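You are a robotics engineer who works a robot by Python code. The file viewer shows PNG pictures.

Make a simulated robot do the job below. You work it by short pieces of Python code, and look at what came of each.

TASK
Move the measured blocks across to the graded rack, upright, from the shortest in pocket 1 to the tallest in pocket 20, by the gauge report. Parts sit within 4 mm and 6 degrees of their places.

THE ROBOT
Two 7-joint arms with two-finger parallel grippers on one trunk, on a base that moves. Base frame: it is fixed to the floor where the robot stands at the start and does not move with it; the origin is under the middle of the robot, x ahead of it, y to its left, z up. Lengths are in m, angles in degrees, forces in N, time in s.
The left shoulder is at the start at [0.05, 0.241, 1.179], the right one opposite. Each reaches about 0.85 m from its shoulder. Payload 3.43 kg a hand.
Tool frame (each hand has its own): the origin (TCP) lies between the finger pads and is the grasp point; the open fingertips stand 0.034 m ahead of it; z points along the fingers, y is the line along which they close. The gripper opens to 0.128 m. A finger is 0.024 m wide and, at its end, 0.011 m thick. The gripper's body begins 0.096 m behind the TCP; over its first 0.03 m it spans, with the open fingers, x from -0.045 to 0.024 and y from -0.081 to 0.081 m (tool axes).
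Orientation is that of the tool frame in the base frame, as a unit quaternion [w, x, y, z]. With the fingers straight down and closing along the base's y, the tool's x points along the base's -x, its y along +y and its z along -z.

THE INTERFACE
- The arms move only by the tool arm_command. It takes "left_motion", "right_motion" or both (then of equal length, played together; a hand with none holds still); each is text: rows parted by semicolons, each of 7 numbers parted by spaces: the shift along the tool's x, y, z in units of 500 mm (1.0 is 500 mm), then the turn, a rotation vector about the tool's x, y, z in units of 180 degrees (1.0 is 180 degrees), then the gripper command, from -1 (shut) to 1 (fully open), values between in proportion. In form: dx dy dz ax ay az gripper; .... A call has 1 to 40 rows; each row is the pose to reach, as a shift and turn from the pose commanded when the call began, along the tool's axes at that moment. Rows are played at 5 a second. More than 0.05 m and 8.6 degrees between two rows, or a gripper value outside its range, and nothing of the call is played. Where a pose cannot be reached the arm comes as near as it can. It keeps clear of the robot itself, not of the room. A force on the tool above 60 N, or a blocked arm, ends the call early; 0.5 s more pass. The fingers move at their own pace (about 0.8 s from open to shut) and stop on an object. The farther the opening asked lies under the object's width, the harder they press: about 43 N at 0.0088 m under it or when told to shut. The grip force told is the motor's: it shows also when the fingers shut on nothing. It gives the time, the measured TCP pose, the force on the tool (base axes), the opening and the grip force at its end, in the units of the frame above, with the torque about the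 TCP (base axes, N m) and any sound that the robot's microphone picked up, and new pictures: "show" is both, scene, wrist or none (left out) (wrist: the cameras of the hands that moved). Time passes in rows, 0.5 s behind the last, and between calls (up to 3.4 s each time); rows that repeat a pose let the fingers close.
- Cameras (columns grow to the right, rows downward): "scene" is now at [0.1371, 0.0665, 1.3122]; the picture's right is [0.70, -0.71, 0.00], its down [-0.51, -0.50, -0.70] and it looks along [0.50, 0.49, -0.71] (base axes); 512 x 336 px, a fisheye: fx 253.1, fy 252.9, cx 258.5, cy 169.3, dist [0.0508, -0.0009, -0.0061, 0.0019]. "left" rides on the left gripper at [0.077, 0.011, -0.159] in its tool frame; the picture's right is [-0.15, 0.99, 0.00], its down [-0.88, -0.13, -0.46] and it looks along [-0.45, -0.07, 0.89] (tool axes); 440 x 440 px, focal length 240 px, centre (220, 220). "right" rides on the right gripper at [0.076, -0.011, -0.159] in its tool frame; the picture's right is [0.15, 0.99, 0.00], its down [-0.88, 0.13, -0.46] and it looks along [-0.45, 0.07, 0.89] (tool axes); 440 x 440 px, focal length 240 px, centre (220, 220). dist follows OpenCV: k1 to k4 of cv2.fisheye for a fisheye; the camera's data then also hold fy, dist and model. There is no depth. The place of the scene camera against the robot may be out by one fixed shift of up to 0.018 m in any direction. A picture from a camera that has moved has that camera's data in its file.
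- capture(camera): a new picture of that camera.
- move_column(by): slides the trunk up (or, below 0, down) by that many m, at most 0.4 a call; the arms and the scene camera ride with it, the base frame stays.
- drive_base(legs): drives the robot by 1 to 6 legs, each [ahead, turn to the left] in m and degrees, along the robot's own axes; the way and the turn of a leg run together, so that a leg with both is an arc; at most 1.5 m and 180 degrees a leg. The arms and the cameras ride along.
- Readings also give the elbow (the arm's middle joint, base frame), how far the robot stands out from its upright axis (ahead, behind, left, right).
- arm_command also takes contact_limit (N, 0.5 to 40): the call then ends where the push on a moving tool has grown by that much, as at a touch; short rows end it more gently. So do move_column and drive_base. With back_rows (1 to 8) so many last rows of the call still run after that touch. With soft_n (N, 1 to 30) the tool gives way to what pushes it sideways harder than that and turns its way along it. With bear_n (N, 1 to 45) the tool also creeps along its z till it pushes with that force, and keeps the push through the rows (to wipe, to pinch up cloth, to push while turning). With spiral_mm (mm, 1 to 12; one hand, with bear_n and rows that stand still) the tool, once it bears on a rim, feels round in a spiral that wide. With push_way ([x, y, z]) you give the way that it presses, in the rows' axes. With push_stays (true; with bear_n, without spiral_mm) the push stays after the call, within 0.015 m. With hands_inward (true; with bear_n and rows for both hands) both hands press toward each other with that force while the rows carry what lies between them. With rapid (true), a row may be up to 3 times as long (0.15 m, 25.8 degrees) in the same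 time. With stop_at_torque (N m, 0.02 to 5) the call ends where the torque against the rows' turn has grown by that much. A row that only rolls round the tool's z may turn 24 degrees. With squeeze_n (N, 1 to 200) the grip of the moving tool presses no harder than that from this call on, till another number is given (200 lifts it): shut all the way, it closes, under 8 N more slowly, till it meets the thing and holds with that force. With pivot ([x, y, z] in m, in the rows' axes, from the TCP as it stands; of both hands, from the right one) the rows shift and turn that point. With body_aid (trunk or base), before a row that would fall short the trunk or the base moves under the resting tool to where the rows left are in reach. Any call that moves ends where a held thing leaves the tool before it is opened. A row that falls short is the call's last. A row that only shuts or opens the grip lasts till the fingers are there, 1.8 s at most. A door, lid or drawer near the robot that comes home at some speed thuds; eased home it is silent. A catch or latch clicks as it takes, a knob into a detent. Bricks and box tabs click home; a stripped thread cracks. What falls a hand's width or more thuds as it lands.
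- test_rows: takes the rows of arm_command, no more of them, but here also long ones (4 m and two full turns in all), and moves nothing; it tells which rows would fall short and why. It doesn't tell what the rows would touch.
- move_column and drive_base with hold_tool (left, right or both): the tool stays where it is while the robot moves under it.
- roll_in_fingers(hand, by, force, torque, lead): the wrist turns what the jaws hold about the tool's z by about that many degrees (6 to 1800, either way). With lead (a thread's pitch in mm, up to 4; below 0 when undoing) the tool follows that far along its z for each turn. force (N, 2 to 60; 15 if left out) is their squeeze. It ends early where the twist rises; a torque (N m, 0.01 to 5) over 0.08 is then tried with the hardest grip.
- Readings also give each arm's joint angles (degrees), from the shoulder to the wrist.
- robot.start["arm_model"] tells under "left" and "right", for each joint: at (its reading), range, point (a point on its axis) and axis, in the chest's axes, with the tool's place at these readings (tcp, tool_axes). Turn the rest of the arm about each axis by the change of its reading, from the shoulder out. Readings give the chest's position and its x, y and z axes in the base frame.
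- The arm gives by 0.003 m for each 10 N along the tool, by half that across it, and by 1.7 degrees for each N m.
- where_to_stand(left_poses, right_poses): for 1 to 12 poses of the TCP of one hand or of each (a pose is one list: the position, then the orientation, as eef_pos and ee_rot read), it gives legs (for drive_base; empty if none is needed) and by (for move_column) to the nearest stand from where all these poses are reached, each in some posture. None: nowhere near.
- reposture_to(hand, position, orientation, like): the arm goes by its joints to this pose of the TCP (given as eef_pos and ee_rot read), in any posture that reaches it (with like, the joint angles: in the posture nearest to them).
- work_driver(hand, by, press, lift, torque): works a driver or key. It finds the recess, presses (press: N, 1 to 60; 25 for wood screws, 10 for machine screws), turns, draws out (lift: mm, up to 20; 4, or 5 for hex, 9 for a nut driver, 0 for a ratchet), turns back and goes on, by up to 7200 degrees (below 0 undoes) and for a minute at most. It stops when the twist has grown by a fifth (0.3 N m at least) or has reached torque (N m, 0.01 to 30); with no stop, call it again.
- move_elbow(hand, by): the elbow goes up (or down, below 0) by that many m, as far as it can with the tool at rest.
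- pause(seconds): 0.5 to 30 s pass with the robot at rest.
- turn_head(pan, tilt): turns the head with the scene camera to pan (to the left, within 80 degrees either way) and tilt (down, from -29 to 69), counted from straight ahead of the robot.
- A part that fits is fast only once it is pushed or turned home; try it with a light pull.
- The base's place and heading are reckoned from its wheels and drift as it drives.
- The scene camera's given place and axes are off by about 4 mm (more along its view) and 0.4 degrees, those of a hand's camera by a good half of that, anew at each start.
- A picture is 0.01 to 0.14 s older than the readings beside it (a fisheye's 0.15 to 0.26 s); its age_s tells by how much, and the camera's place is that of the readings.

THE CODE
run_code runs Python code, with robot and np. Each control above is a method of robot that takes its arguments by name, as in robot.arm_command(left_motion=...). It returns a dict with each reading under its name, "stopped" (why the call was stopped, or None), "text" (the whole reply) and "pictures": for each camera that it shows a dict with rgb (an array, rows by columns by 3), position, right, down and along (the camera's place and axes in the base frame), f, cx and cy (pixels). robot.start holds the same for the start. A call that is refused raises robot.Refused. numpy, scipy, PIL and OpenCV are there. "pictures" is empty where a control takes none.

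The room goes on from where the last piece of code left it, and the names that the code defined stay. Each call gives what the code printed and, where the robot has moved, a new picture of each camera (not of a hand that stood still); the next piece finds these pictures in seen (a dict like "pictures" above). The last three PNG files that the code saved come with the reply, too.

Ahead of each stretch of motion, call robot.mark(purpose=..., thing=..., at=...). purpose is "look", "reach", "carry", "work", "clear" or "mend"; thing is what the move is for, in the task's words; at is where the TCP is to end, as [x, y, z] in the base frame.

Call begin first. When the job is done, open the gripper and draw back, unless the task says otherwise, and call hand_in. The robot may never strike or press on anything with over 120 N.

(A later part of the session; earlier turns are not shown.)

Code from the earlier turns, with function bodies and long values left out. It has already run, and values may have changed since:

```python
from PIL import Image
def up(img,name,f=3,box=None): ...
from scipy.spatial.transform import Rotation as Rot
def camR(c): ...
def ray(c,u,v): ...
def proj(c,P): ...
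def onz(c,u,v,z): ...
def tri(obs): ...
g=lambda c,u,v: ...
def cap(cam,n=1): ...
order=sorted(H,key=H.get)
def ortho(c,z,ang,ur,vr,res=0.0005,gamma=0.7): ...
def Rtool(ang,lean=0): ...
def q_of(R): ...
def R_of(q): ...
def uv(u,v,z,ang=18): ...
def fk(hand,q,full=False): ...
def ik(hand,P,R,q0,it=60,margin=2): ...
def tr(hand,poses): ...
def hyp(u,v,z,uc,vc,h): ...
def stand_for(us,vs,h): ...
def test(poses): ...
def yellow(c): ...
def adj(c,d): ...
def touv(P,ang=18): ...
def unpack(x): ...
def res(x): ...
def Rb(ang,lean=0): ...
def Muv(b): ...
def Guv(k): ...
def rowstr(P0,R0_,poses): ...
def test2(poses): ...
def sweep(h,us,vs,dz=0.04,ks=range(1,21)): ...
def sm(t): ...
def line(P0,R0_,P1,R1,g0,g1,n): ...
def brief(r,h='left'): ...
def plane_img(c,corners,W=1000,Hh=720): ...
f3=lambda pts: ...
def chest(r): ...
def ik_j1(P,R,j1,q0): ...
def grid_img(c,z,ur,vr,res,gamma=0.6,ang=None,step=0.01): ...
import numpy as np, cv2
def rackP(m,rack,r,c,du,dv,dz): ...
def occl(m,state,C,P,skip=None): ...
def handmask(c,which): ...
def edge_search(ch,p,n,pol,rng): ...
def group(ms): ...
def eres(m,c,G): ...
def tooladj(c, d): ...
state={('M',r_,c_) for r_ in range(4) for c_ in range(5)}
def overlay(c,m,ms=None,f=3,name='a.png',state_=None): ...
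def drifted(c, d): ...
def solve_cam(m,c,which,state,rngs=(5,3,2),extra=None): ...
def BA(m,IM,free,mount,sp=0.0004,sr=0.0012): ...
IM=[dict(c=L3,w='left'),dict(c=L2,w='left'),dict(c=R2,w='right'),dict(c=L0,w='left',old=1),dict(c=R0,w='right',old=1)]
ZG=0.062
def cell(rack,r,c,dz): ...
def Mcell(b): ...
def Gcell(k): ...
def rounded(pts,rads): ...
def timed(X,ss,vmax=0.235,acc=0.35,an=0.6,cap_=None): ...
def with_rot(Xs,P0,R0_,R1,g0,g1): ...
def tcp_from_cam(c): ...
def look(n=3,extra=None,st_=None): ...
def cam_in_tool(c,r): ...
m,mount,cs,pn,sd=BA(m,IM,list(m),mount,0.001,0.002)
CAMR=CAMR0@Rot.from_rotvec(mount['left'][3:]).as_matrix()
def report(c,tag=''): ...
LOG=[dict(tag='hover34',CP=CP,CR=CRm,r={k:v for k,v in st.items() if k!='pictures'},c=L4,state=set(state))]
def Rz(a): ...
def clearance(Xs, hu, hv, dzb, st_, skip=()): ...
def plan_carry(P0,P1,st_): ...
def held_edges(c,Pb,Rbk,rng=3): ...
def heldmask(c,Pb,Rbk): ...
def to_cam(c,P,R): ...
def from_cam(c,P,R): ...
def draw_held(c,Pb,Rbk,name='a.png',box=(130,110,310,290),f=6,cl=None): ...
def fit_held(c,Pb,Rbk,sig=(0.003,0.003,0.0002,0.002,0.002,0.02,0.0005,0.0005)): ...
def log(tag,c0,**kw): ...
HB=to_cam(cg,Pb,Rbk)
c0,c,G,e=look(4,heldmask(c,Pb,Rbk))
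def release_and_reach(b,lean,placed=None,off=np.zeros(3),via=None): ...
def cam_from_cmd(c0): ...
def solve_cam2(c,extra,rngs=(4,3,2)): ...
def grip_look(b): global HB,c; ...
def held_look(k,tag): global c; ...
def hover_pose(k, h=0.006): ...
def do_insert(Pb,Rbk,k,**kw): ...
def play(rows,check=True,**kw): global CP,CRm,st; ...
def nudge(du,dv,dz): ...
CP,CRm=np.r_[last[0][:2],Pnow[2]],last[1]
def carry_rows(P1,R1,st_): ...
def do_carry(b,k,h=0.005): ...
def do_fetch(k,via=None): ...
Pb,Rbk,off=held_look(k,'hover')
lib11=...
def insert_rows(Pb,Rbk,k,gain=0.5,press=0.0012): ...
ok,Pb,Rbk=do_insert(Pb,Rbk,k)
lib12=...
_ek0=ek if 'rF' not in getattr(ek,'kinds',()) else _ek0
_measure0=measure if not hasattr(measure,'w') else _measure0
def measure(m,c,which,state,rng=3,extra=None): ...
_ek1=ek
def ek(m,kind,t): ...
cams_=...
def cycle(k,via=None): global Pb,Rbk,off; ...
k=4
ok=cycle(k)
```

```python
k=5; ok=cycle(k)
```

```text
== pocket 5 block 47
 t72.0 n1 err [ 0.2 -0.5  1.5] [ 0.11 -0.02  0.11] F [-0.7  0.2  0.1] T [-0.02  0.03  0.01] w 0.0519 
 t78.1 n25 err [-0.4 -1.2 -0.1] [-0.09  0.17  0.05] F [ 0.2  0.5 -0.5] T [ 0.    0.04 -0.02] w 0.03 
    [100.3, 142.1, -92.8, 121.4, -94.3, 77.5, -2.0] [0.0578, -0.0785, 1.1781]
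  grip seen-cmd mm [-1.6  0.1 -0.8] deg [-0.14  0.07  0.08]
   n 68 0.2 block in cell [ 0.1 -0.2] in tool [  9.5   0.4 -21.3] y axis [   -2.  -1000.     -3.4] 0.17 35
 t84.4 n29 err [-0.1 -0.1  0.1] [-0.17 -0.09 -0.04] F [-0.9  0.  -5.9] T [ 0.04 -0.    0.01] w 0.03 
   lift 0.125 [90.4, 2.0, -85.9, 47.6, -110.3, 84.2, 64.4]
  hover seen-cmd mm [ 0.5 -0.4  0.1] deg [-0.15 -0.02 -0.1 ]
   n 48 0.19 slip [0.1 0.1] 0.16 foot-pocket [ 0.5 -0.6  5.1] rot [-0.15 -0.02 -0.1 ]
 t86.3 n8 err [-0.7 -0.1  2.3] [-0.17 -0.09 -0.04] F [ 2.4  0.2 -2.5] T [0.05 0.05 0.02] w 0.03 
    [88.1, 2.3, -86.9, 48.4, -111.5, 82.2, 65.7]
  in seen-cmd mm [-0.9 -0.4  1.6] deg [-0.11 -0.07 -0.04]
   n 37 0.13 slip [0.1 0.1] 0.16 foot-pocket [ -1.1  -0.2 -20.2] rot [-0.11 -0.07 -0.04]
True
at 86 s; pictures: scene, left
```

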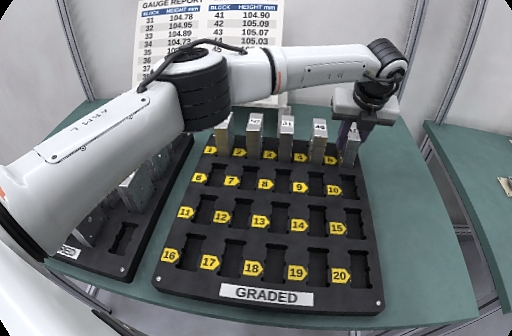

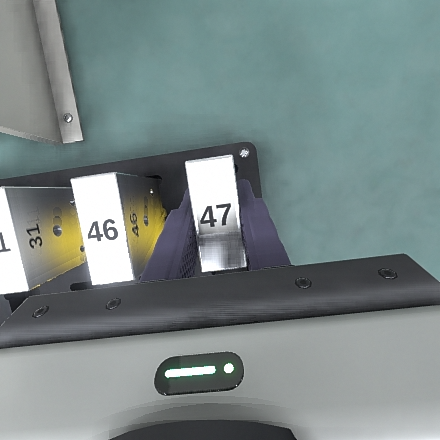

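```python
def run(ks):
    global k,ok
    ims=[]
    for k in ks:
        ok=cycle(k); ims.append(LOG[-1]['c']['rgb'][:310])
        if not ok: break
    Image.fromarray(np.hstack(ims)).save('b.png')
run([6,7])
```

```text
== pocket 6 block 33
 t87.1 n1 err [-1.3  0.4  0.7] [-0.17 -0.09 -0.04] F [-0.6 -1.4 -0.4] T [-0.01  0.01  0.  ] w 0.0516 
 t92.6 n23 err [-1.6  0.2  1.8] [-0.    0.12  0.2 ] F [-0.3  0.5  0.3] T [-0.02  0.02  0.  ] w 0.0297 
    [81.5, 76.8, -77.3, 67.8, -95.1, 83.6, 9.6] [0.0581, -0.0788, 1.1758]
  grip seen-cmd mm [-2.4  0.3  1.5] deg [-0.06  0.04  0.13]
   n 52 0.15 block in cell [0. 0.] in tool [  6.    0.3 -20.3] y axis [    1.5 -1000.     -0.7] 0.15 41
 t96.9 n20 err [ 1.  -0.2  1.4] [0.08 0.21 0.13] F [ 0.5 -0.7 -5.4] T [-0.01 -0.01  0.  ] w 0.0297 
   lift 0.125 [88.2, 61.0, -81.1, 108.5, -97.5, 93.3, 65.6]
  hover seen-cmd mm [0.1 0.6 0.5] deg [-0.02 -0.05  0.1 ]
   n 177 0.15 slip [0.2 0. ] 0.3 foot-pocket [0.1 0.6 5.5] rot [-0.02 -0.05  0.1 ]
 t98.9 n8 err [0.8 0.4 1.3] [0.06 0.1  0.13] F [-0.2  1.  -3. ] T [ 0.02 -0.05  0.  ] w 0.0297 
    [85.2, 61.1, -82.3, 108.9, -100.1, 90.1, 66.2]
  in seen-cmd mm [-0.4 -0.3  1.6] deg [ 0.01 -0.13  0.12]
   n 113 0.19 slip [0.2 0. ] 0.26 foot-pocket [ -0.3  -0.6 -20.6] rot [ 0.01 -0.13  0.12]
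True
== pocket 7 block 41
 t99.7 n1 err [-1.3 -1.3  0.5] [0.06 0.1  0.13] F [ 0.  -0.5  0. ] T [-0.01 -0.01  0.  ] w 0.0516 
 t104.4 n20 err [-0.6 -0.9  0.3] [-0.13 -0.09  0.24] F [-0.1 -0.4  0.6] T [ 0.05 -0.05  0.02] w 0.0299 
    [88.8, 106.8, -87.2, 79.3, -89.9, 91.6, -8.6] [0.0577, -0.0778, 1.1749]
  grip seen-cmd mm [-1.4  0.2  0.7] deg [-0.07 -0.13  0.16]
   n 45 0.15 block in cell [-0.1 -0.1] in tool [  1.4   0.3 -21.7] y axis [    1.7 -1000.     -1.3] 0.26 35
 t110.4 n25 err [1.5 0.6 2. ] [-0.06  0.02  0.15] F [-0.5 -0.9 -5.7] T [ 0.03  0.04 -0.03] w 0.0299 
   lift 0.125 [93.4, 45.3, -87.7, 93.3, -87.4, 94.5, 67.0]
  hover seen-cmd mm [-0.2 -0.4  1.6] deg [-0.08 -0.16  0.06]
   n 204 0.19 slip [ 0.4 -0. ] 0.34 foot-pocket [ 0.1 -0.5  6.6] rot [-0.08 -0.16  0.06]
STOPPED stopped in row 6 (left hand): the force on the tool changed by as much
 t112.1 n8 err [ 0.7 -0.7  0. ] [-0.3  -0.05  0.15] F [-0.6 -0.5 -6. ] T [ 0.02  0.   -0.01] w 0.0299 
    [92.4, 45.6, -87.7, 93.7, -88.0, 93.4, 67.0]
  in seen-cmd mm [-0.3 -1.1 -0.6] deg [-0.39 -0.25  0.08]
   n 193 0.2 slip [0.4 0.1] 0.3 foot-pocket [ 0.  -1.4 -1.1] rot [-0.39 -0.25  0.08]
False
at 112 s; pictures: scene, left, a.png, b.png
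```

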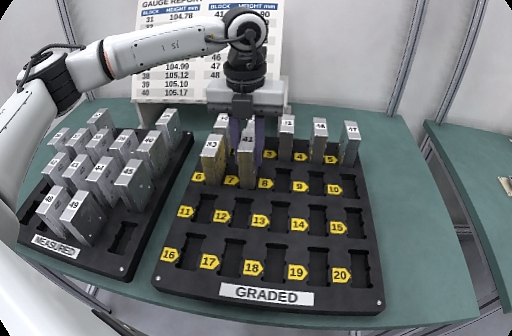

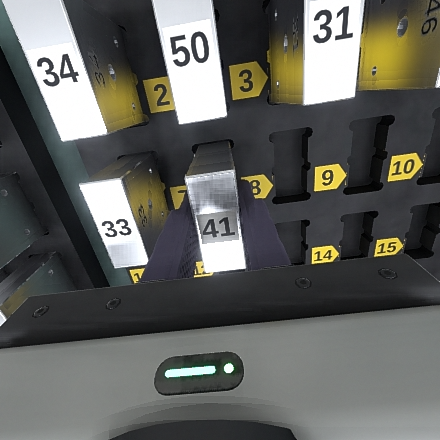

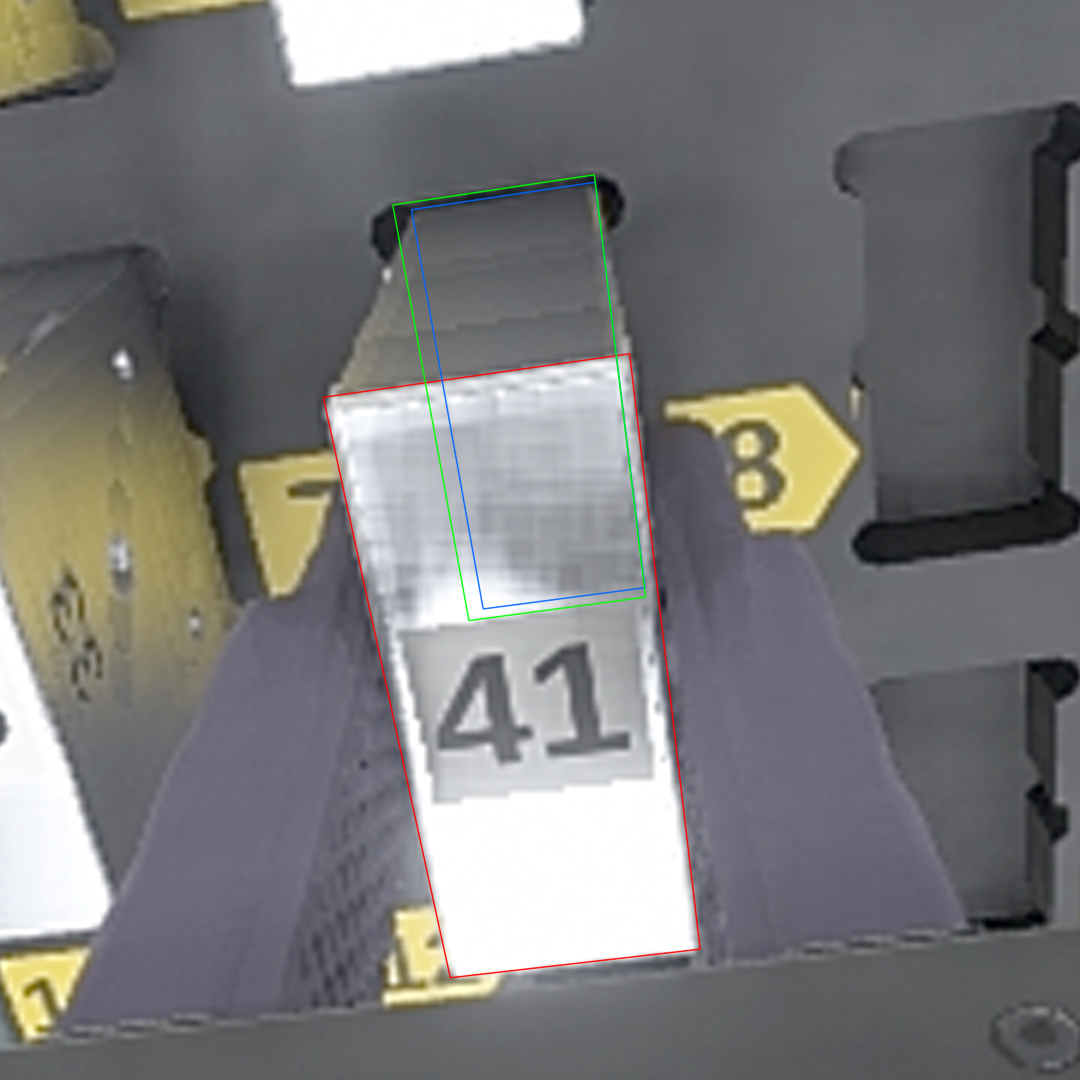

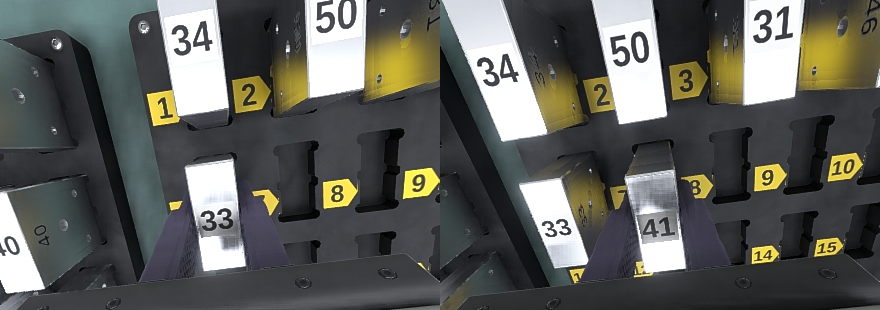

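```python
robot.mark(purpose='mend',thing='block 41 at the rim of pocket 7',at=[float(a) for a in cell(*Gcell(7),ZG)])
r=play([(nudge(0,0.9,0.7),CRm,-1)]); print(r['left_joint angles'])
Pb,Rbk,off=held_look(7,'re'); draw_held(c,Pb,Rbk,cl=Gcell(7))
```

```text
t112.6 n1 err [ 2.  -0.7 -1. ] [0.09 0.23 0.15] F [ 0.1  1.  -4.9] T [-0.01  0.    0.  ] w 0.0299 
[92.6, 45.3, -87.8, 93.3, -88.0, 94.0, 67.0]
  re seen-cmd mm [ 0.1 -1.  -1.1] deg [ 0.07 -0.14  0.09]
   n 185 0.19 slip [0.3 0.1] 0.19 foot-pocket [ 0.3  0.3 -0.9] rot [ 0.07 -0.14  0.09]
at 113 s; pictures: scene, a.png
```

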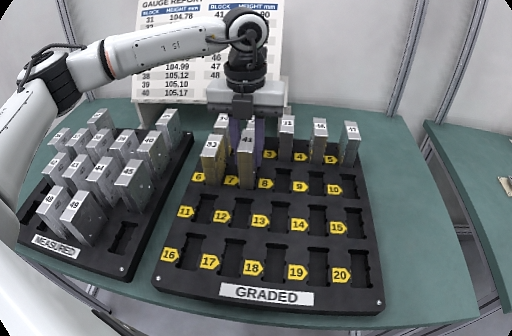

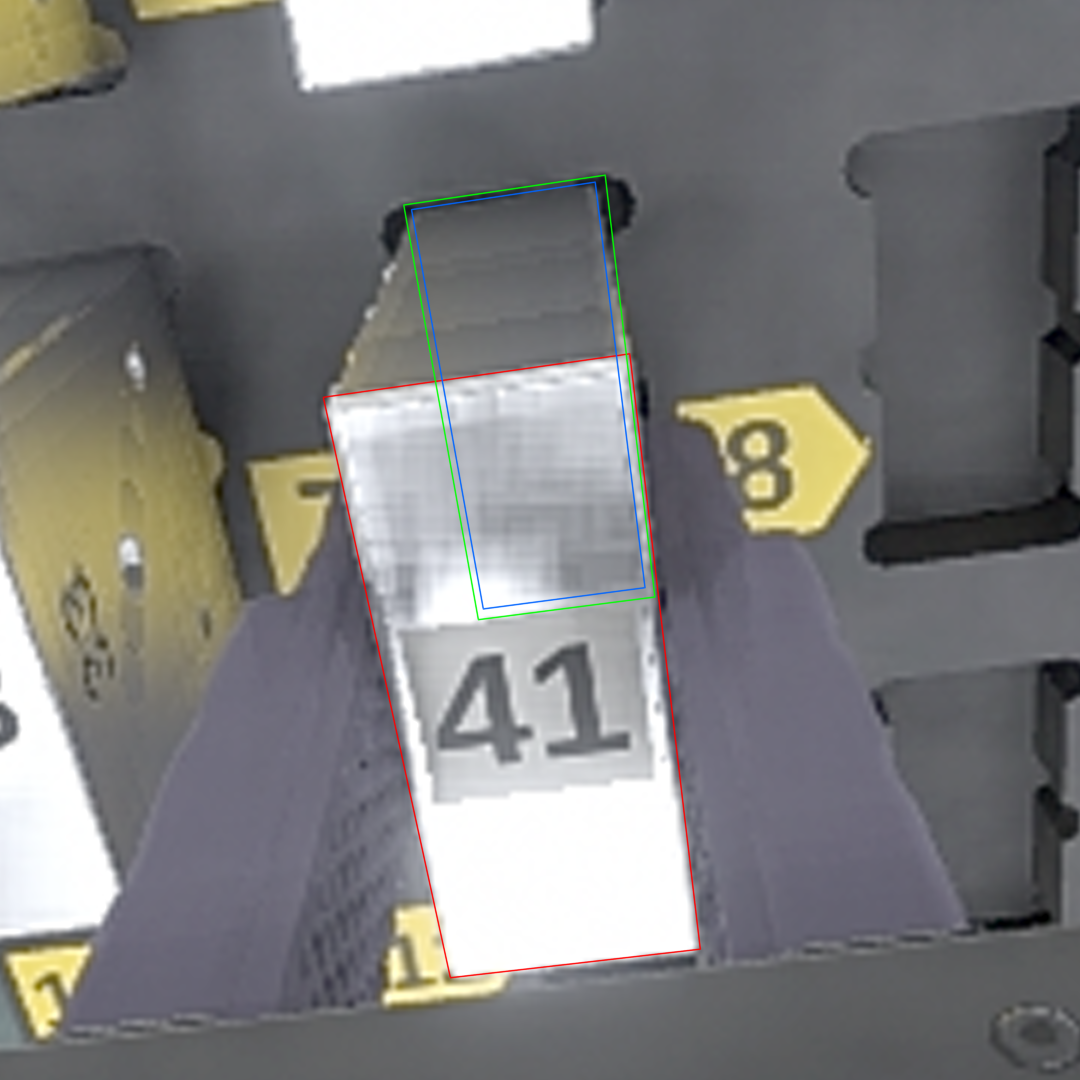

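```python
robot.mark(purpose='carry',thing='block 41 to pocket 7',at=[float(a) for a in cell(*Gcell(7),ZG)])
r=play([(nudge(0,0,-z),CRm,-1) for z in (2.5,6.5,11.5,16.5,21.3)],contact_limit=10)
Pb,Rbk,off=held_look(7,'in')
for L in LOG:
    if 'off' in L: print(L['tag'],np.round(L['off'],1),L['r']['left_joint angles'])
```

```text
t114.0 n5 err [-1.8  0.5  0.9] [0.05 0.   0.04] F [0.8 0.2 0.4] T [-0.02  0.13 -0.01] w 0.0299 
  in seen-cmd mm [-1.5 -0.1  0.7] deg [-0.04 -0.38  0.06]
   n 147 0.28 slip [0.3 0. ] 0.34 foot-pocket [ -1.    1.  -20.4] rot [-0.04 -0.38  0.06]
hover2 [-2.7 -0.2  5.1] [96.1, 34.1, -94.1, 63.4, -85.3, 91.6, 48.2]
hoverb2 [-2.7 -0.1  4.9] [96.1, 34.1, -94.1, 63.4, -85.3, 91.6, 48.2]
in2 [ 2.3  0.3 -0.8] [95.4, 33.9, -94.2, 62.8, -85.9, 90.6, 47.8]
re2 [1.2 0.3 2.6] [95.7, 33.6, -94.0, 61.8, -85.4, 91.4, 47.2]
in2 [  0.4  -0.5 -20.3] [93.5, 33.7, -94.4, 62.4, -86.2, 89.2, 47.7]
hover3 [-0.9 -1.   7. ] [96.1, 31.4, -95.3, 80.7, -103.0, 81.3, 69.3]
in3 [  0.1   0.1 -19.4] [93.6, 31.4, -96.2, 80.7, -105.0, 78.9, 70.1]
hover4 [ 0.4 -0.5  6. ] [88.7, 15.3, -81.1, 60.2, -108.9, 89.7, 62.2]
in4 [ -1.1  -0.1 -20.5] [86.3, 15.7, -82.1, 61.2, -110.2, 87.4, 63.3]
hover5 [ 0.5 -0.6  5.1] [90.4, 2.0, -85.9, 47.6, -110.3, 84.2, 64.4]
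in5 [ -1.1  -0.2 -20.2] [88.1, 2.3, -86.9, 48.4, -111.5, 82.2, 65.7]
hover6 [0.1 0.6 5.5] [88.2, 61.0, -81.1, 108.5, -97.5, 93.3, 65.6]
in6 [ -0.3  -0.6 -20.6] [85.2, 61.1, -82.3, 108.9, -100.1, 90.1, 66.2]
hover7 [ 0.1 -0.5  6.6] [93.4, 45.3, -87.7, 93.3, -87.4, 94.5, 67.0]
in7 [ 0.  -1.4 -1.1] [92.4, 45.6, -87.7, 93.7, -88.0, 93.4, 67.0]
re7 [ 0.3  0.3 -0.9] [92.6, 45.3, -87.8, 93.3, -88.0, 94.0, 67.0]
in7 [ -1.    1.  -20.4] [90.5, 45.9, -88.6, 94.3, -89.7, 91.7, 67.3]
at 114 s; pictures: scene, left
```

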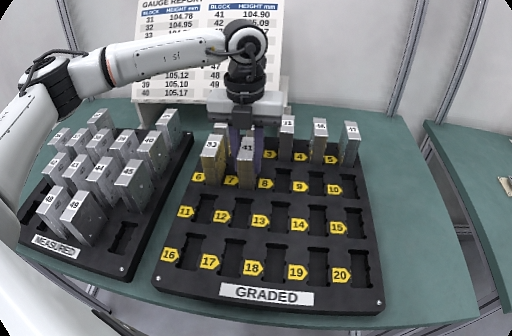

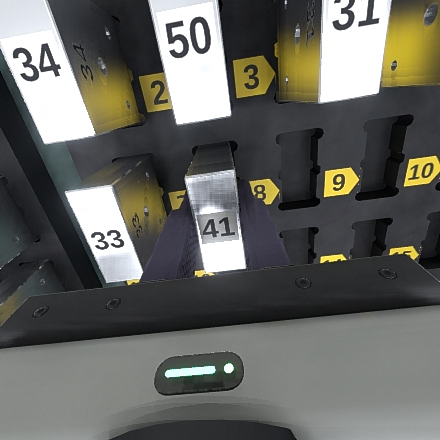

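```python
lib13=r'''
BIAS=np.array([0.0,0.0003,0])
def do_carry(b,k,h=0.002):
    P1,R1=hover_pose(k,h); P1=P1+Rz(m['Ga'])@BIAS; rows,lift=carry_rows(P1,R1,state)
    robot.mark(purpose='carry',thing='block %d to pocket %d'%(b,k),at=[float(a) for a in P1-[0,0,0.0205+h]])
    r=play(rows); print('   lift',round(lift,3),r['left_joint angles'])
    return r
def insert_rows(Pb,Rbk,k,gain=0.6,press=0.0008):
    bot=Pb-Rbk[:,2]*0.105; pk=cell(*Gcell(k),0)
    corr=np.r_[(pk-bot)[:2],0]*gain
    h=bot[2]-pk[2]; depth=0.105-m['bh']
    z1=max(h-0.0015,0.0005)
    zs=[-z1]+list(-np.linspace(z1+0.003,h+depth+press,5))
    return [(CP+corr+[0,0,z],CRm,-1) for z in zs]
'''
exec(lib13)
run([8,9])
```

```text
== pocket 8 block 32
 t115.4 n1 err [-1.6  0.4  1.2] [0.05 0.   0.04] F [0.  0.3 1. ] T [-0.02 -0.05  0.01] w 0.0521 
 t120.8 n20 err [ 1.9  0.4 -2.1] [ 0.02 -0.02 -0.18] F [-1.9  2.2  2.1] T [ 0.03  0.04 -0.01] w 0.0296 
    [85.4, 80.8, -83.9, 59.6, -90.7, 76.0, -2.8] [0.0579, -0.0783, 1.1745]
  grip seen-cmd mm [ 0.1 -1.3 -1.9] deg [-0.02 -0.05 -0.16]
   n 53 0.11 block in cell [ 0.  -1.6] in tool [  6.3   0.3 -23.6] y axis [   -3.  -1000.     -1.2] 0.09 33
 t126.5 n25 err [ 1.4 -0.5 -1.5] [0.04 0.03 0.02] F [ 0.5 -0.2 -5.4] T [-0.   -0.01 -0.01] w 0.0296 
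   lift 0.125 [92.4, 35.8, -88.9, 99.1, -102.5, 90.0, 81.6]
  hover seen-cmd mm [ 0.3 -2.  -2.2] deg [-0.02 -0.05 -0.01]
   n 172 0.23 slip [ 0.4 -0. ] 0.18 foot-pocket [ 0.3 -1.7 -0.2] rot [-0.02 -0.05 -0.01]
 t128.1 n6 err [ 0.1 -1.2 -1. ] [0.04 0.03 0.02] F [ 0.7 -0.3 -3.7] T [ 0.03  0.09 -0.01] w 0.0296 
    [90.4, 36.2, -90.0, 99.9, -104.5, 88.1, 82.3]
  in seen-cmd mm [-1.  -1.2 -1.2] deg [ 0.04 -0.14  0.  ]
   n 137 0.24 slip [ 0.4 -0. ] 0.15 foot-pocket [ -1.    0.2 -20.4] rot [ 0.04 -0.14  0.  ]
True
== pocket 9 block 36
 t128.9 n1 err [-0.1 -0.5 -2.2] [0.04 0.03 0.02] F [ 0.1  0.5 -0.2] T [-0.01  0.03 -0.03] w 0.0521 
 t134.4 n23 err [-0.9  0.1 -0.8] [-0.02 -0.11 -0.03] F [1.1 0.2 0.5] T [ 0.03  0.01 -0.04] w 0.0298 
    [93.8, 95.5, -91.9, 65.7, -89.2, 81.7, -11.1] [0.0576, -0.0782, 1.1748]
  grip seen-cmd mm [-1.3  0.3 -1. ] deg [-0.   -0.09 -0.04]
   n 65 0.16 block in cell [ 0.2 -0. ] in tool [  5.5   0.3 -22.9] y axis [   -0.1 -1000.     -0. ] 0.15 35
 t140.3 n28 err [-0.6 -0.4 -1.6] [-0.02 -0.02 -0.01] F [-0.2  0.5 -6.3] T [ 0.02 -0.01  0.  ] w 0.0298 
   lift 0.125 [92.2, 21.6, -88.2, 83.3, -98.2, 91.2, 80.1]
  hover seen-cmd mm [-0.9 -0.9 -2. ] deg [-0.11  0.03 -0.02]
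   n 140 0.3 slip [0.5 0.1] 0.18 foot-pocket [-1.  -0.8  0. ] rot [-0.11  0.03 -0.02]
 t141.8 n6 err [-0.4 -0.8 -1.3] [-0.02 -0.02 -0.01] F [ 0.3  0.1 -4.6] T [-0.02 -0.09  0.02] w 0.0298 
    [90.3, 21.9, -89.2, 83.6, -99.8, 89.3, 80.5]
  in seen-cmd mm [-1.  -0.2 -1. ] deg [-0.07 -0.01 -0.01]
   n 113 0.28 slip [0.5 0.1] 0.17 foot-pocket [ -0.4   0.4 -20.4] rot [-0.07 -0.01 -0.01]
True
at 142 s; pictures: scene, left, b.png
```

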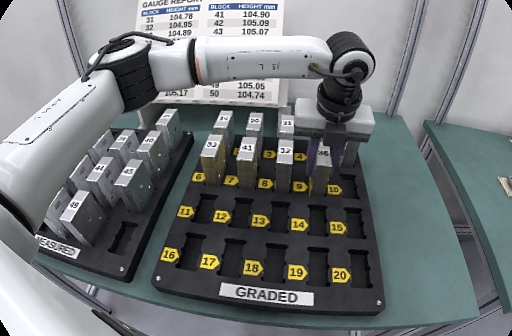

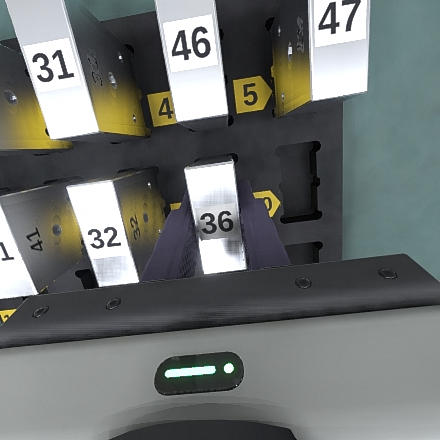

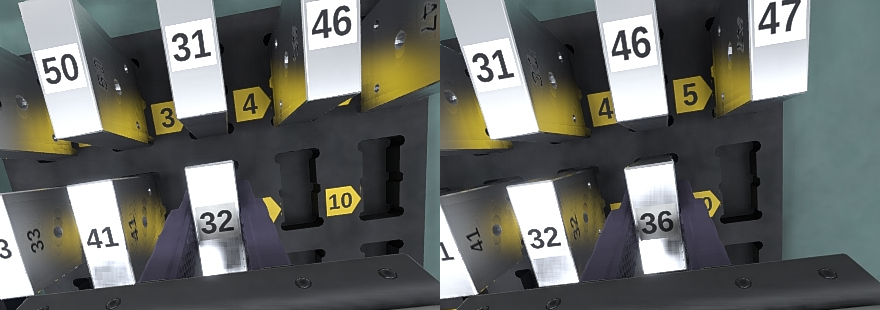

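```python
CP=nudge(-0.3,-0.8,-1.8)
def run(ks):
    global k,ok,CP
    ims=[]
    for k in ks:
        ok=cycle(k); ims.append(LOG[-1]['c']['rgb'][:310])
        if not ok: break
        o=off-np.array([0,0,2.3]); CP=nudge(*(0.3*o))
    Image.fromarray(np.hstack(ims)).save('b.png')
run([10,11])
```

```text
== pocket 10 block 37
 t142.8 n1 err [ 0.2 -0.2 -0. ] [-0.02 -0.02 -0.01] F [0.1 0.7 0.7] T [-0.02 -0.02  0.02] w 0.0521 
 t148.5 n23 err [-1.   0.3  0.4] [ 0.09 -0.13 -0.02] F [ 1.  -0.5  0.3] T [-0.01 -0.02 -0.01] w 0.0296 
    [92.3, 97.4, -90.3, 82.7, -91.3, 81.8, 4.0] [0.0583, -0.0784, 1.1739]
  grip seen-cmd mm [-1.3  0.5  0.4] deg [ 0.07 -0.19 -0.06]
   n 95 0.13 block in cell [0.1 0.2] in tool [  5.2   0.3 -21.5] y axis [   -1.6 -1000.      1.1] 0.13 35
 t154.4 n28 err [ 1.4 -0.8 -0.4] [0.04 0.17 0.07] F [ 0.4  0.6 -5. ] T [0.01 0.01 0.  ] w 0.0296 
   lift 0.125 [92.5, 7.0, -87.9, 66.3, -98.6, 91.1, 77.7]
  hover seen-cmd mm [ 0.5 -0.3 -0.6] deg [-0.15  0.05  0.11]
   n 84 0.3 slip [0.4 0.1] 0.15 foot-pocket [ 0.4 -0.2  1.4] rot [-0.15  0.05  0.11]
 t156.0 n6 err [0.6 1.6 1.6] [-0.09  0.08  0.06] F [ 0.1  1.  -2.9] T [ 0.06  0.06 -0.01] w 0.0296 
    [90.5, 7.5, -89.0, 67.2, -99.9, 89.1, 78.4]
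  in seen-cmd mm [0.  0.5 0.4] deg [-0.11  0.03  0.2 ]
   n 66 0.32 slip [0.4 0.1] 0.13 foot-pocket [ -0.2   0.8 -20.4] rot [-0.11  0.03  0.2 ]
True
== pocket 11 block 44
 t156.8 n1 err [0.4 1.  0.6] [0.02 0.06 0.07] F [ 0.1  0.7 -0.3] T [-0.01  0.01 -0.01] w 0.0518 
 t162.5 n22 err [ 0.7 -1.  -0.6] [ 0.09 -0.13 -0.1 ] F [-0.6 -1.7  0.4] T [-0.1   0.24  0.05] w 0.0297 
    [85.0, 99.8, -82.9, 115.7, -88.3, 91.5, 34.6] [0.0577, -0.0786, 1.172]
  grip seen-cmd mm [ 0.5 -0.3  0. ] deg [-0.07 -0.18 -0.17]
   n 72 0.23 block in cell [ 0.9 -0.3] in tool [ -0.1   0.1 -22.5] y axis [   -8.7 -1000.     -1.2] 0.19 34
 t167.1 n18 err [ 0.1 -0.2  1.7] [0.05 0.06 0.05] F [-0.7  0.  -5.9] T [-0.01 -0.02 -0.03] w 0.0297 
   lift 0.125 [88.2, 65.2, -81.2, 121.3, -87.1, 96.4, 74.3]
  hover seen-cmd mm [-0.1 -0.7  0.4] deg [-0.08 -0.11 -0.02]
   n 186 0.17 slip [ 0.5 -0. ] 0.17 foot-pocket [ 0.1 -0.5  2.4] rot [-0.08 -0.11 -0.02]
 t168.6 n6 err [ 0.  -1.2  2.1] [ 0.16  0.04 -0.06] F [ 0.1  0.4 -2.9] T [ 0.04  0.11 -0.03] w 0.0297 
    [85.4, 65.4, -82.6, 121.6, -90.1, 93.8, 74.2]
  in seen-cmd mm [-0.5 -1.   1.5] deg [ 0.06 -0.2  -0.11]
   n 127 0.19 slip [0.5 0. ] 0.2 foot-pocket [ -0.3  -0.3 -20.3] rot [ 0.06 -0.2  -0.11]
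True
at 169 s; pictures: scene, left, b.png
```

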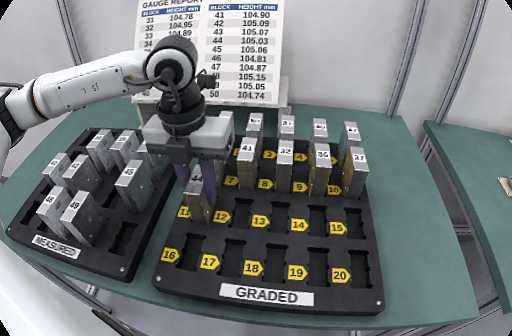

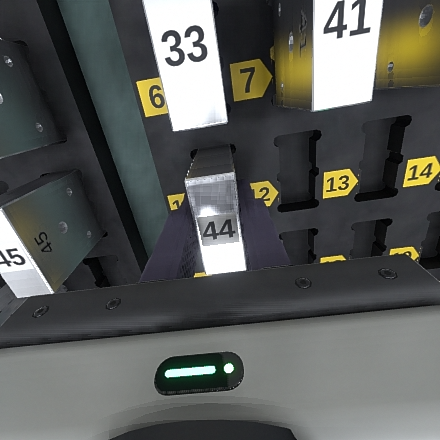

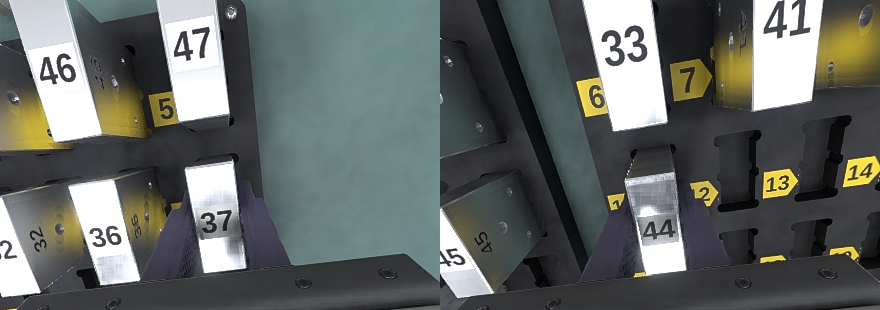

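```python
_gl=grip_look
def grip_look(b):
    global HB
    out=_gl(b)
    yx=(CAMR@HB[1])[0,1]; xx=(CAMR@HB[1])[0,0]
    HB=(HB[0],HB[1]@Rot.from_rotvec([0,0,0.6*(yx+0.0012)/xx]).as_matrix())
    return out
run([12,13,14])
```

```text
== pocket 12 block 49
 t169.4 n1 err [-0.6 -1.   0.5] [ 0.16  0.04 -0.06] F [-0.1  0.   0.5] T [-0.04 -0.03 -0.01] w 0.0517 
 t173.5 n16 err [-0.5  0.1  1.2] [ 0.11 -0.02 -0.21] F [0.2 0.7 0. ] T [-0.02 -0.03  0.03] w 0.0299 
    [84.0, 117.6, -82.9, 135.0, -86.9, 89.4, 36.1] [0.0585, -0.0793, 1.1727]
  grip seen-cmd mm [-1.2 -0.6  0.5] deg [ 0.07 -0.08 -0.17]
   n 88 0.15 block in cell [ 0.5 -0.8] in tool [  1.4   0.1 -22. ] y axis [  -5.5 -999.9    1.3] 0.22 35
 t178.0 n20 err [-0.5  0.8  1. ] [-0.06  0.19 -0.15] F [-0.2  1.  -5.7] T [ 0.03  0.01 -0.01] w 0.0299 
   lift 0.125 [91.7, 51.2, -85.3, 116.3, -86.4, 94.8, 83.8]
  hover seen-cmd mm [-0.6 -0.2  0.2] deg [-0.18 -0.08 -0.03]
   n 211 0.19 slip [ 0.2 -0.1] 0.23 foot-pocket [-0.5 -0.2  2.2] rot [-0.18 -0.08 -0.03]
 t179.5 n6 err [0.8 2.  0.9] [-0.55  0.03  0.3 ] F [ 0.3 -2.8 -4.9] T [-0.17  0.05  0.09] w 0.0299 
    [89.1, 52.0, -86.6, 116.6, -89.2, 92.3, 83.4]
  in seen-cmd mm [0.6 1.4 1.3] deg [-0.47 -0.06  0.12]
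   n 151 0.23 slip [0.2 0. ] 0.2 foot-pocket [  1.    1.2 -20.3] rot [-0.47 -0.06  0.12]
True
== pocket 13 block 45
 t180.0 n1 err [ 0.7  3.1 -0.2] [-0.07  0.07  0.19] F [ 0.   0.6 -0.7] T [ 0.03 -0.01  0.03] w 0.0518 
 t183.7 n15 err [ 1.1 -0.4  0.9] [0.02 0.11 0.01] F [0.5 1.2 1. ] T [-0.03  0.    0.01] w 0.0299 
    [86.8, 90.5, -84.2, 121.1, -88.6, 92.3, 49.4] [0.058, -0.0782, 1.1735]
  grip seen-cmd mm [ 0.4 -0.   0.5] deg [ 0.02 -0.16  0.05]
   n 84 0.22 block in cell [ 0.1 -0.6] in tool [ -0.3   0.6 -22. ] y axis [    5.3 -1000.      0.4] 0.2 33
 t188.0 n20 err [2.1 1.4 0.5] [-0.    0.27 -0.06] F [ 0.1  0.7 -6. ] T [ 0.01 -0.03  0.01] w 0.0299 
   lift 0.125 [95.4, 37.2, -89.8, 106.9, -84.8, 92.1, 88.6]
  hover seen-cmd mm [1.1 0.8 0.5] deg [ 0.07  0.22 -0.11]
   n 203 0.19 slip [0.1 0.5] 0.26 foot-pocket [0.8 1.2 2.5] rot [ 0.07  0.22 -0.11]
 t189.7 n6 err [-0.1 -0.5  2.1] [-0.    0.27 -0.06] F [-0.3  1.1 -3. ] T [0.   0.03 0.06] w 0.0299 
    [93.1, 36.8, -91.2, 107.3, -87.4, 90.0, 89.1]
  in seen-cmd mm [-0.2 -0.9  1.2] deg [ 0.1   0.22 -0.18]
   n 152 0.22 slip [0.1 0.5] 0.26 foot-pocket [ -1.   -1.2 -20.6] rot [ 0.1   0.22 -0.18]
True
== pocket 14 block 43
 t190.5 n1 err [ 0.  -0.9 -0.3] [-0.    0.27 -0.06] F [ 0.1  0.9 -1. ] T [ 0.01 -0.01  0.  ] w 0.052 
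 t195.4 n20 err [-2.   0.4  1.7] [-0.02 -0.11  0.01] F [-0.1  0.9 -0.3] T [0.   0.01 0.  ] w 0.0298 
    [95.5, 105.8, -91.7, 107.3, -90.4, 93.9, 20.3] [0.058, -0.0783, 1.174]
  grip seen-cmd mm [-1.3 -0.   1.4] deg [-0.06 -0.13  0.03]
   n 119 0.12 block in cell [ 0.2 -0.1] in tool [  1.4   0.1 -21.1] y axis [   -5.2 -1000.1    -1. ] 0.21 35
 t200.4 n24 err [ 1.5 -0.8  0.1] [-0.05  0.14  0.18] F [-0.7  0.2 -5.1] T [0.02 0.03 0.02] w 0.0298 
   lift 0.125 [96.7, 23.0, -91.7, 95.2, -83.8, 90.4, 90.8]
  hover seen-cmd mm [ 0.9 -0.8  0.6] deg [ 0.02 -0.01  0.15]
   n 162 0.22 slip [ 0.4 -0.5] 0.33 foot-pocket [ 0.9 -0.5  2.6] rot [ 0.02 -0.01  0.15]
 t202.0 n6 err [-0.7  0.3  1.2] [0.04 0.01 0.18] F [-1.2  0.5  0.1] T [ 0.06 -0.04  0.06] w 0.0298 
    [94.6, 23.3, -93.1, 96.1, -86.0, 88.3, 91.4]
  in seen-cmd mm [-0.5  0.1  1.6] deg [0.02 0.01 0.07]
   n 114 0.31 slip [ 0.1 -0.2] 0.4 foot-pocket [ -1.1   0.7 -20.3] rot [0.02 0.01 0.07]
True
at 202 s; pictures: scene, left, b.png
```

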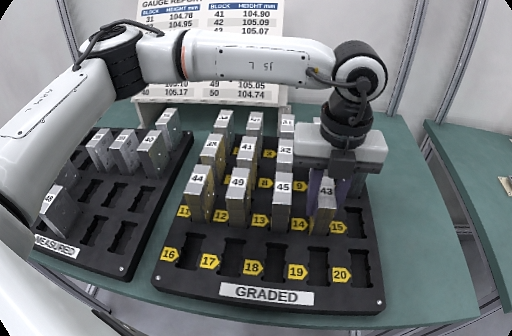

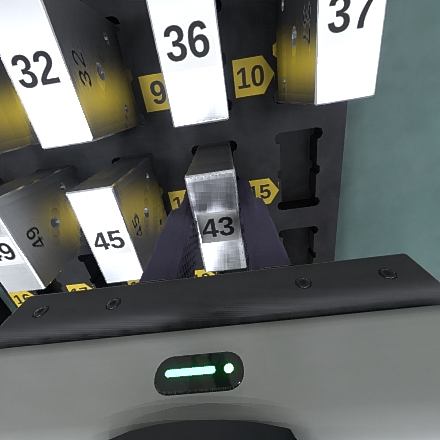

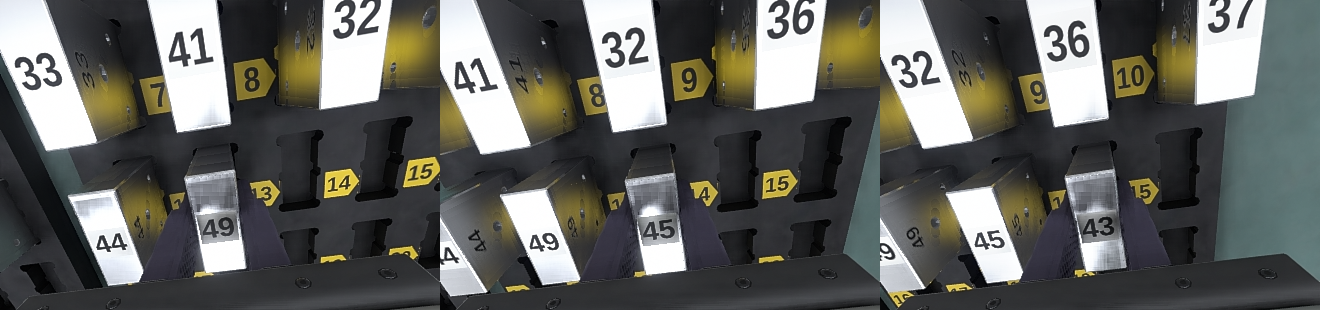

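```python
run([15,16,17])
```

```text
== pocket 15 block 42
 t203.2 n1 err [-0.8  0.3  1.4] [-0.05  0.14  0.18] F [ 0.7 -0.1 -1.3] T [-0.03 -0.04  0.  ] w 0.052 
 t208.7 n23 err [-0.9 -0.9  0.2] [-0.11  0.02  0.01] F [0.3 1.3 0.4] T [ 0.02 -0.02  0.03] w 0.0297 
    [90.6, 107.9, -87.9, 95.1, -90.0, 92.6, 5.9] [0.058, -0.0785, 1.172]
  grip seen-cmd mm [-0.9 -0.   0.4] deg [-0.04 -0.03  0.03]
   n 100 0.11 block in cell [-0.  -0.2] in tool [  0.9   0.2 -22. ] y axis [   -0.1 -1000.     -0.7] 0.15 34
 t214.5 n28 err [-0.2 -0.5 -0.2] [-0.05  0.16  0.06] F [ 0.1 -0.7 -5.9] T [-0.02 -0.05  0.  ] w 0.0297 
   lift 0.125 [96.3, 9.1, -91.9, 79.8, -83.7, 90.3, 89.4]
  hover seen-cmd mm [ 0.1 -0.  -0.2] deg [0.07 0.03 0.07]
   n 101 0.25 slip [ 0.6 -0.1] 0.32 foot-pocket [0.  0.4 1.8] rot [0.07 0.03 0.07]
 t216.0 n6 err [-0.1 -0.7  0.6] [-0.07  0.05  0.06] F [-0.5  0.9 -3.2] T [ 0.04 -0.04  0.  ] w 0.0297 
    [94.3, 8.9, -93.2, 79.8, -85.4, 88.3, 89.5]
  in seen-cmd mm [ 0.1 -1.2  0.3] deg [ 0.22 -0.04  0.03]
   n 62 0.38 slip [ 0.5 -0.4] 0.33 foot-pocket [  0.2  -0.8 -20.8] rot [ 0.22 -0.04  0.03]
True
== pocket 16 block 39
 t216.8 n1 err [ 0.8  0.9 -0.3] [-0.07  0.05  0.06] F [ 0.6  0.1 -0.1] T [ 0.02 -0.04 -0.01] w 0.0519 
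 t222.1 n22 err [-0.2  0.1  0.2] [0.   0.   0.01] F [ 0.   0.6 -0.3] T [ 0.   -0.12 -0.04] w 0.0296 
    [89.7, 83.7, -87.5, 93.1, -90.0, 92.2, 28.1] [0.0567, -0.0784, 1.174]
  grip seen-cmd mm [-0.3  0.3  0.6] deg [ 0.01 -0.03 -0.01]
   n 105 0.1 block in cell [ 0.4 -0.2] in tool [  0.5   0.5 -21.9] y axis [   6.2 -999.9    0.1] 0.18 35
 t226.5 n20 err [-1.4  1.   0.8] [ 0.01  0.14 -0.08] F [ 0.3  0.6 -5.5] T [-0.03  0.01  0.03] w 0.0296 
   lift 0.125 [98.0, 70.2, -88.8, 141.5, -81.4, 93.4, 90.3]
  hover seen-cmd mm [-1.4  1.7  0.5] deg [-0.01 -0.03 -0.07]
   n 179 0.15 slip [0.4 0.4] 0.3 foot-pocket [-1.4  2.   2.5] rot [-0.01 -0.03 -0.07]
 t228.1 n6 err [-0.3  1.2  2.2] [-0.12  0.05 -0.08] F [ 0.8  1.5 -4.2] T [ 0.03 -0.    0.  ] w 0.0296 
    [97.2, 69.7, -93.5, 141.5, -86.0, 90.1, 90.4]
  in seen-cmd mm [0.2 0.1 1.3] deg [-0.03 -0.11 -0.1 ]
   n 148 0.16 slip [0.4 0.4] 0.31 foot-pocket [  1.1  -0.8 -20.6] rot [-0.03 -0.11 -0.1 ]
True
== pocket 17 block 38
 t228.9 n1 err [1.7 0.3 0.3] [-0.    0.03 -0.08] F [ 0.4 -0.   0.2] T [-0.01  0.03 -0.03] w 0.0517 
 t233.4 n18 err [-1.6 -0.3 -0.1] [0.   0.   0.01] F [0.4 0.3 0.2] T [ 0.06 -0.02 -0.02] w 0.0299 
    [87.9, 88.2, -85.9, 84.7, -90.3, 92.0, 15.2] [0.0584, -0.078, 1.1745]
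  grip seen-cmd mm [-1.7  0.3 -0.5] deg [ 0.02 -0.   -0.02]
   n 120 0.1 block in cell [0.2 0.2] in tool [  1.8   0.1 -22.9] y axis [   -2.3 -1000.      0.4] 0.15 35
 t238.0 n22 err [-1.7 -0.4  0.7] [-0.    0.11  0.12] F [-0.8 -0.9 -5.4] T [-0.03  0.02  0.02] w 0.0299 
   lift 0.125 [91.8, 51.0, -84.1, 135.0, -84.0, 94.4, 103.0]
  hover seen-cmd mm [-1.3 -1.   0.5] deg [ 0.01 -0.14  0.08]
   n 168 0.24 slip [ 0.7 -0.5] 0.19 foot-pocket [-1.1 -0.7  2.5] rot [ 0.01 -0.14  0.08]
 t239.6 n6 err [0.2 1.1 0.4] [-0.    0.11  0.12] F [ 0.  1. -2.] T [ 0.01 -0.07  0.02] w 0.0299 
    [88.7, 51.7, -86.3, 135.2, -88.5, 92.6, 102.3]
  in seen-cmd mm [0.2 0.4 1.4] deg [ 0.03 -0.08  0.07]
   n 139 0.29 slip [ 0.7 -0.4] 0.19 foot-pocket [  1.    1.2 -20.4] rot [ 0.03 -0.08  0.07]
True
at 240 s; pictures: scene, left, b.png
```

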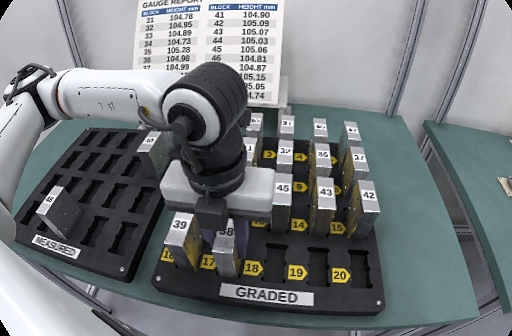

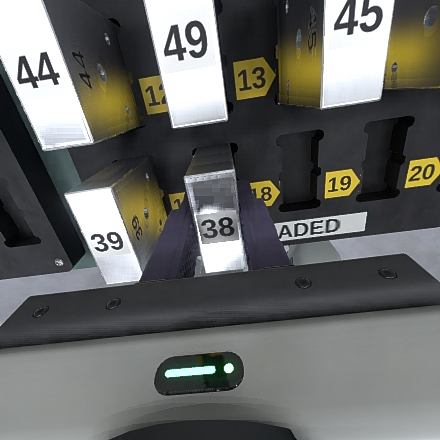

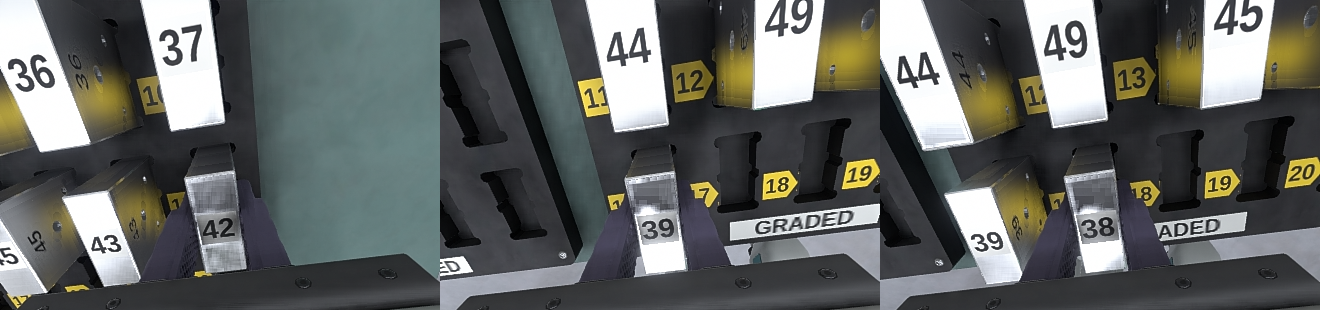

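```python
run([18,19])
```

```text
== pocket 18 block 48
 t240.4 n1 err [0.8 1.7 1. ] [-0.02  0.    0.12] F [-0.2  0.1 -0.5] T [-0.03 -0.01 -0.02] w 0.0517 
 t244.6 n18 err [ 0.9  0.2 -0.1] [0.02 0.11 0.01] F [-0.2 -0.8  0.7] T [-0.02  0.12  0.  ] w 0.0294 
    [78.4, 124.3, -81.6, 124.3, -85.3, 85.5, 19.0] [0.0581, -0.0784, 1.174]
  grip seen-cmd mm [1.  0.2 0.2] deg [ 0.05 -0.01 -0.06]
   n 133 0.12 block in cell [ 0.  -0.1] in tool [ -1.    0.3 -22.3] y axis [  -8.1 -999.9    0.9] 0.23 33
 t249.5 n23 err [0.7 0.7 0.3] [-0.03  0.12  0.25] F [ 0.1 -0.6 -5.9] T [0.01 0.01 0.01] w 0.0294 
   lift 0.125 [95.3, 35.5, -88.1, 124.5, -83.5, 91.7, 107.8]
  hover seen-cmd mm [ 0.1 -0.1  0.7] deg [0.06 0.1  0.16]
   n 164 0.29 slip [ 0.7 -0.3] 0.26 foot-pocket [-0.   0.3  2.7] rot [0.06 0.1  0.16]
 t251.0 n6 err [ 0.5 -0.6  1.3] [-0.17  0.03  0.25] F [ 1.6 -0.1  2.3] T [ 0.05 -0.2  -0.03] w 0.0294 
    [92.7, 35.4, -90.2, 124.6, -87.4, 89.9, 107.9]
  in seen-cmd mm [ 0.4 -1.3  1.5] deg [-0.03 -0.04  0.17]
   n 133 0.32 slip [ 0.7 -0.4] 0.26 foot-pocket [  0.4  -1.2 -20.5] rot [-0.03 -0.04  0.17]
True
== pocket 19 block 40
 t252.2 n1 err [ 0.3 -0.5  1.3] [-0.03  0.12  0.25] F [ 0.3  0.2 -0.5] T [ 0.03 -0.    0.03] w 0.0516 
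 t256.9 n18 err [0.4 0.6 0.1] [ 0.13  0.09 -0.1 ] F [ 0.3 -0.5  0. ] T [-0.03  0.01 -0.03] w 0.0296 
    [86.1, 76.5, -83.3, 97.9, -90.5, 93.1, 40.0] [0.0574, -0.0781, 1.1741]
  grip seen-cmd mm [0.5 0.5 0.8] deg [-0.01  0.12 -0.03]
   n 123 0.1 block in cell [0.2 0.2] in tool [ -0.4   0.4 -21.7] y axis [    0.9 -1000.     -0.2] 0.19 34
 t261.5 n22 err [ 1.6 -0.   1. ] [ 0.26 -0.05  0.05] F [ 0.4 -0.1 -5.2] T [-0.01  0.01 -0.01] w 0.0296 
   lift 0.125 [96.4, 21.2, -89.5, 111.5, -83.2, 90.5, 109.0]
  hover seen-cmd mm [1.3 0.2 1.1] deg [ 0.09 -0.01 -0.04]
   n 122 0.46 slip [ 0.5 -0.6] 0.2 foot-pocket [1.4 0.6 3.1] rot [ 0.09 -0.01 -0.04]
 t263.0 n6 err [ 0.9 -0.8  2.1] [ 0.13 -0.14 -0.07] F [-0.7  0.5 -3.3] T [0.   0.04 0.02] w 0.0296 
    [94.2, 20.9, -91.5, 111.9, -86.3, 88.6, 109.5]
  in seen-cmd mm [ 0.9 -0.8  2.1] deg [ 0.01 -0.01 -0.07]
   n 106 0.39 slip [ 0.6 -0.5] 0.22 foot-pocket [  0.1  -0.8 -20.4] rot [ 0.01 -0.01 -0.07]
True
at 263 s; pictures: scene, left, b.png
```

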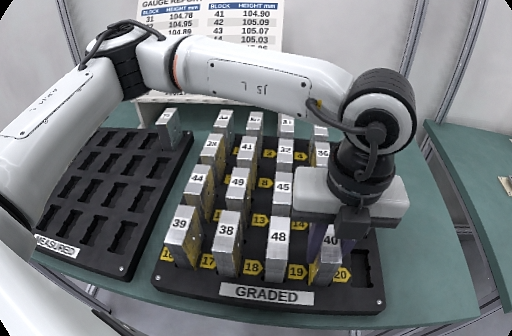

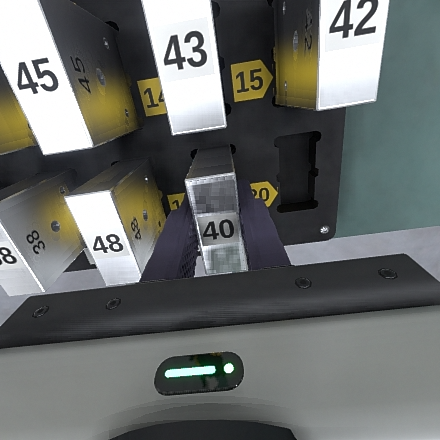

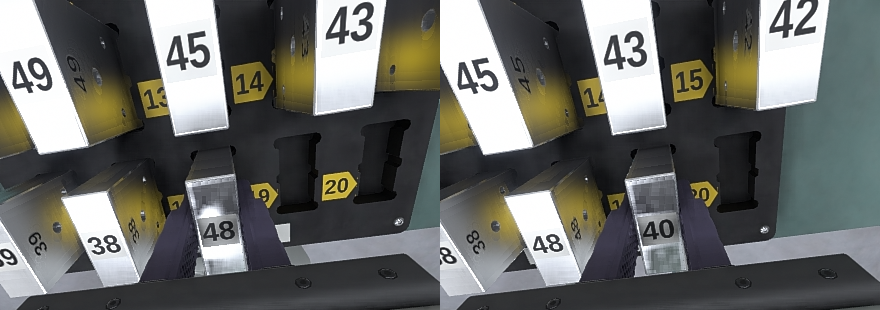

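```python
run([20])
```

```text
== pocket 20 block 35
 t263.8 n1 err [ 1.3 -1.9 -0.5] [ 0.13 -0.14 -0.07] F [0.5 0.3 0.2] T [-0.    0.02 -0.03] w 0.0516 
 t269.0 n21 err [-2.4 -1.3 -0.3] [ 0.24  0.08 -0.1 ] F [ 1.   2.8 -0.7] T [ 0.02 -0.01  0.01] w 0.0296 
    [89.4, 60.5, -87.2, 69.2, -91.2, 92.2, 27.3] [0.0582, -0.0793, 1.176]
  grip seen-cmd mm [-2.  -1.4 -0.9] deg [ 0.1   0.12 -0.03]
   n 74 0.08 block in cell [ 0.3 -1.6] in tool [  2.1   0.1 -23.4] y axis [   -3.5 -1000.      1.8] 0.23 35
 t274.4 n25 err [ 1.3 -0.1 -1. ] [ 0.14 -0.05  0.03] F [-0.6 -1.1 -5.4] T [-0.03  0.04  0.  ] w 0.0296 
   lift 0.125 [96.9, 7.4, -90.8, 96.4, -83.0, 89.5, 107.5]
  hover seen-cmd mm [ 0.5  0.  -0.2] deg [0.01 0.06 0.03]
   n 71 0.47 slip [ 0.6 -0.6] 0.14 foot-pocket [0.4 0.3 1.8] rot [0.01 0.06 0.03]
 t276.1 n6 err [0.6 0.5 1.7] [ 0.14 -0.05  0.03] F [-0.7 -0.1 -5.5] T [ 0.    0.03 -0.04] w 0.0296 
    [94.9, 7.3, -92.7, 96.9, -85.2, 87.5, 108.0]
  in seen-cmd mm [-0.6 -0.1  0.6] deg [-0.03  0.03  0.01]
   n 60 0.63 slip [ 0.7 -0.6] 0.2 foot-pocket [ -0.8  -0.1 -20.5] rot [-0.03  0.03  0.01]
True
at 276 s; pictures: scene, left, b.png
```

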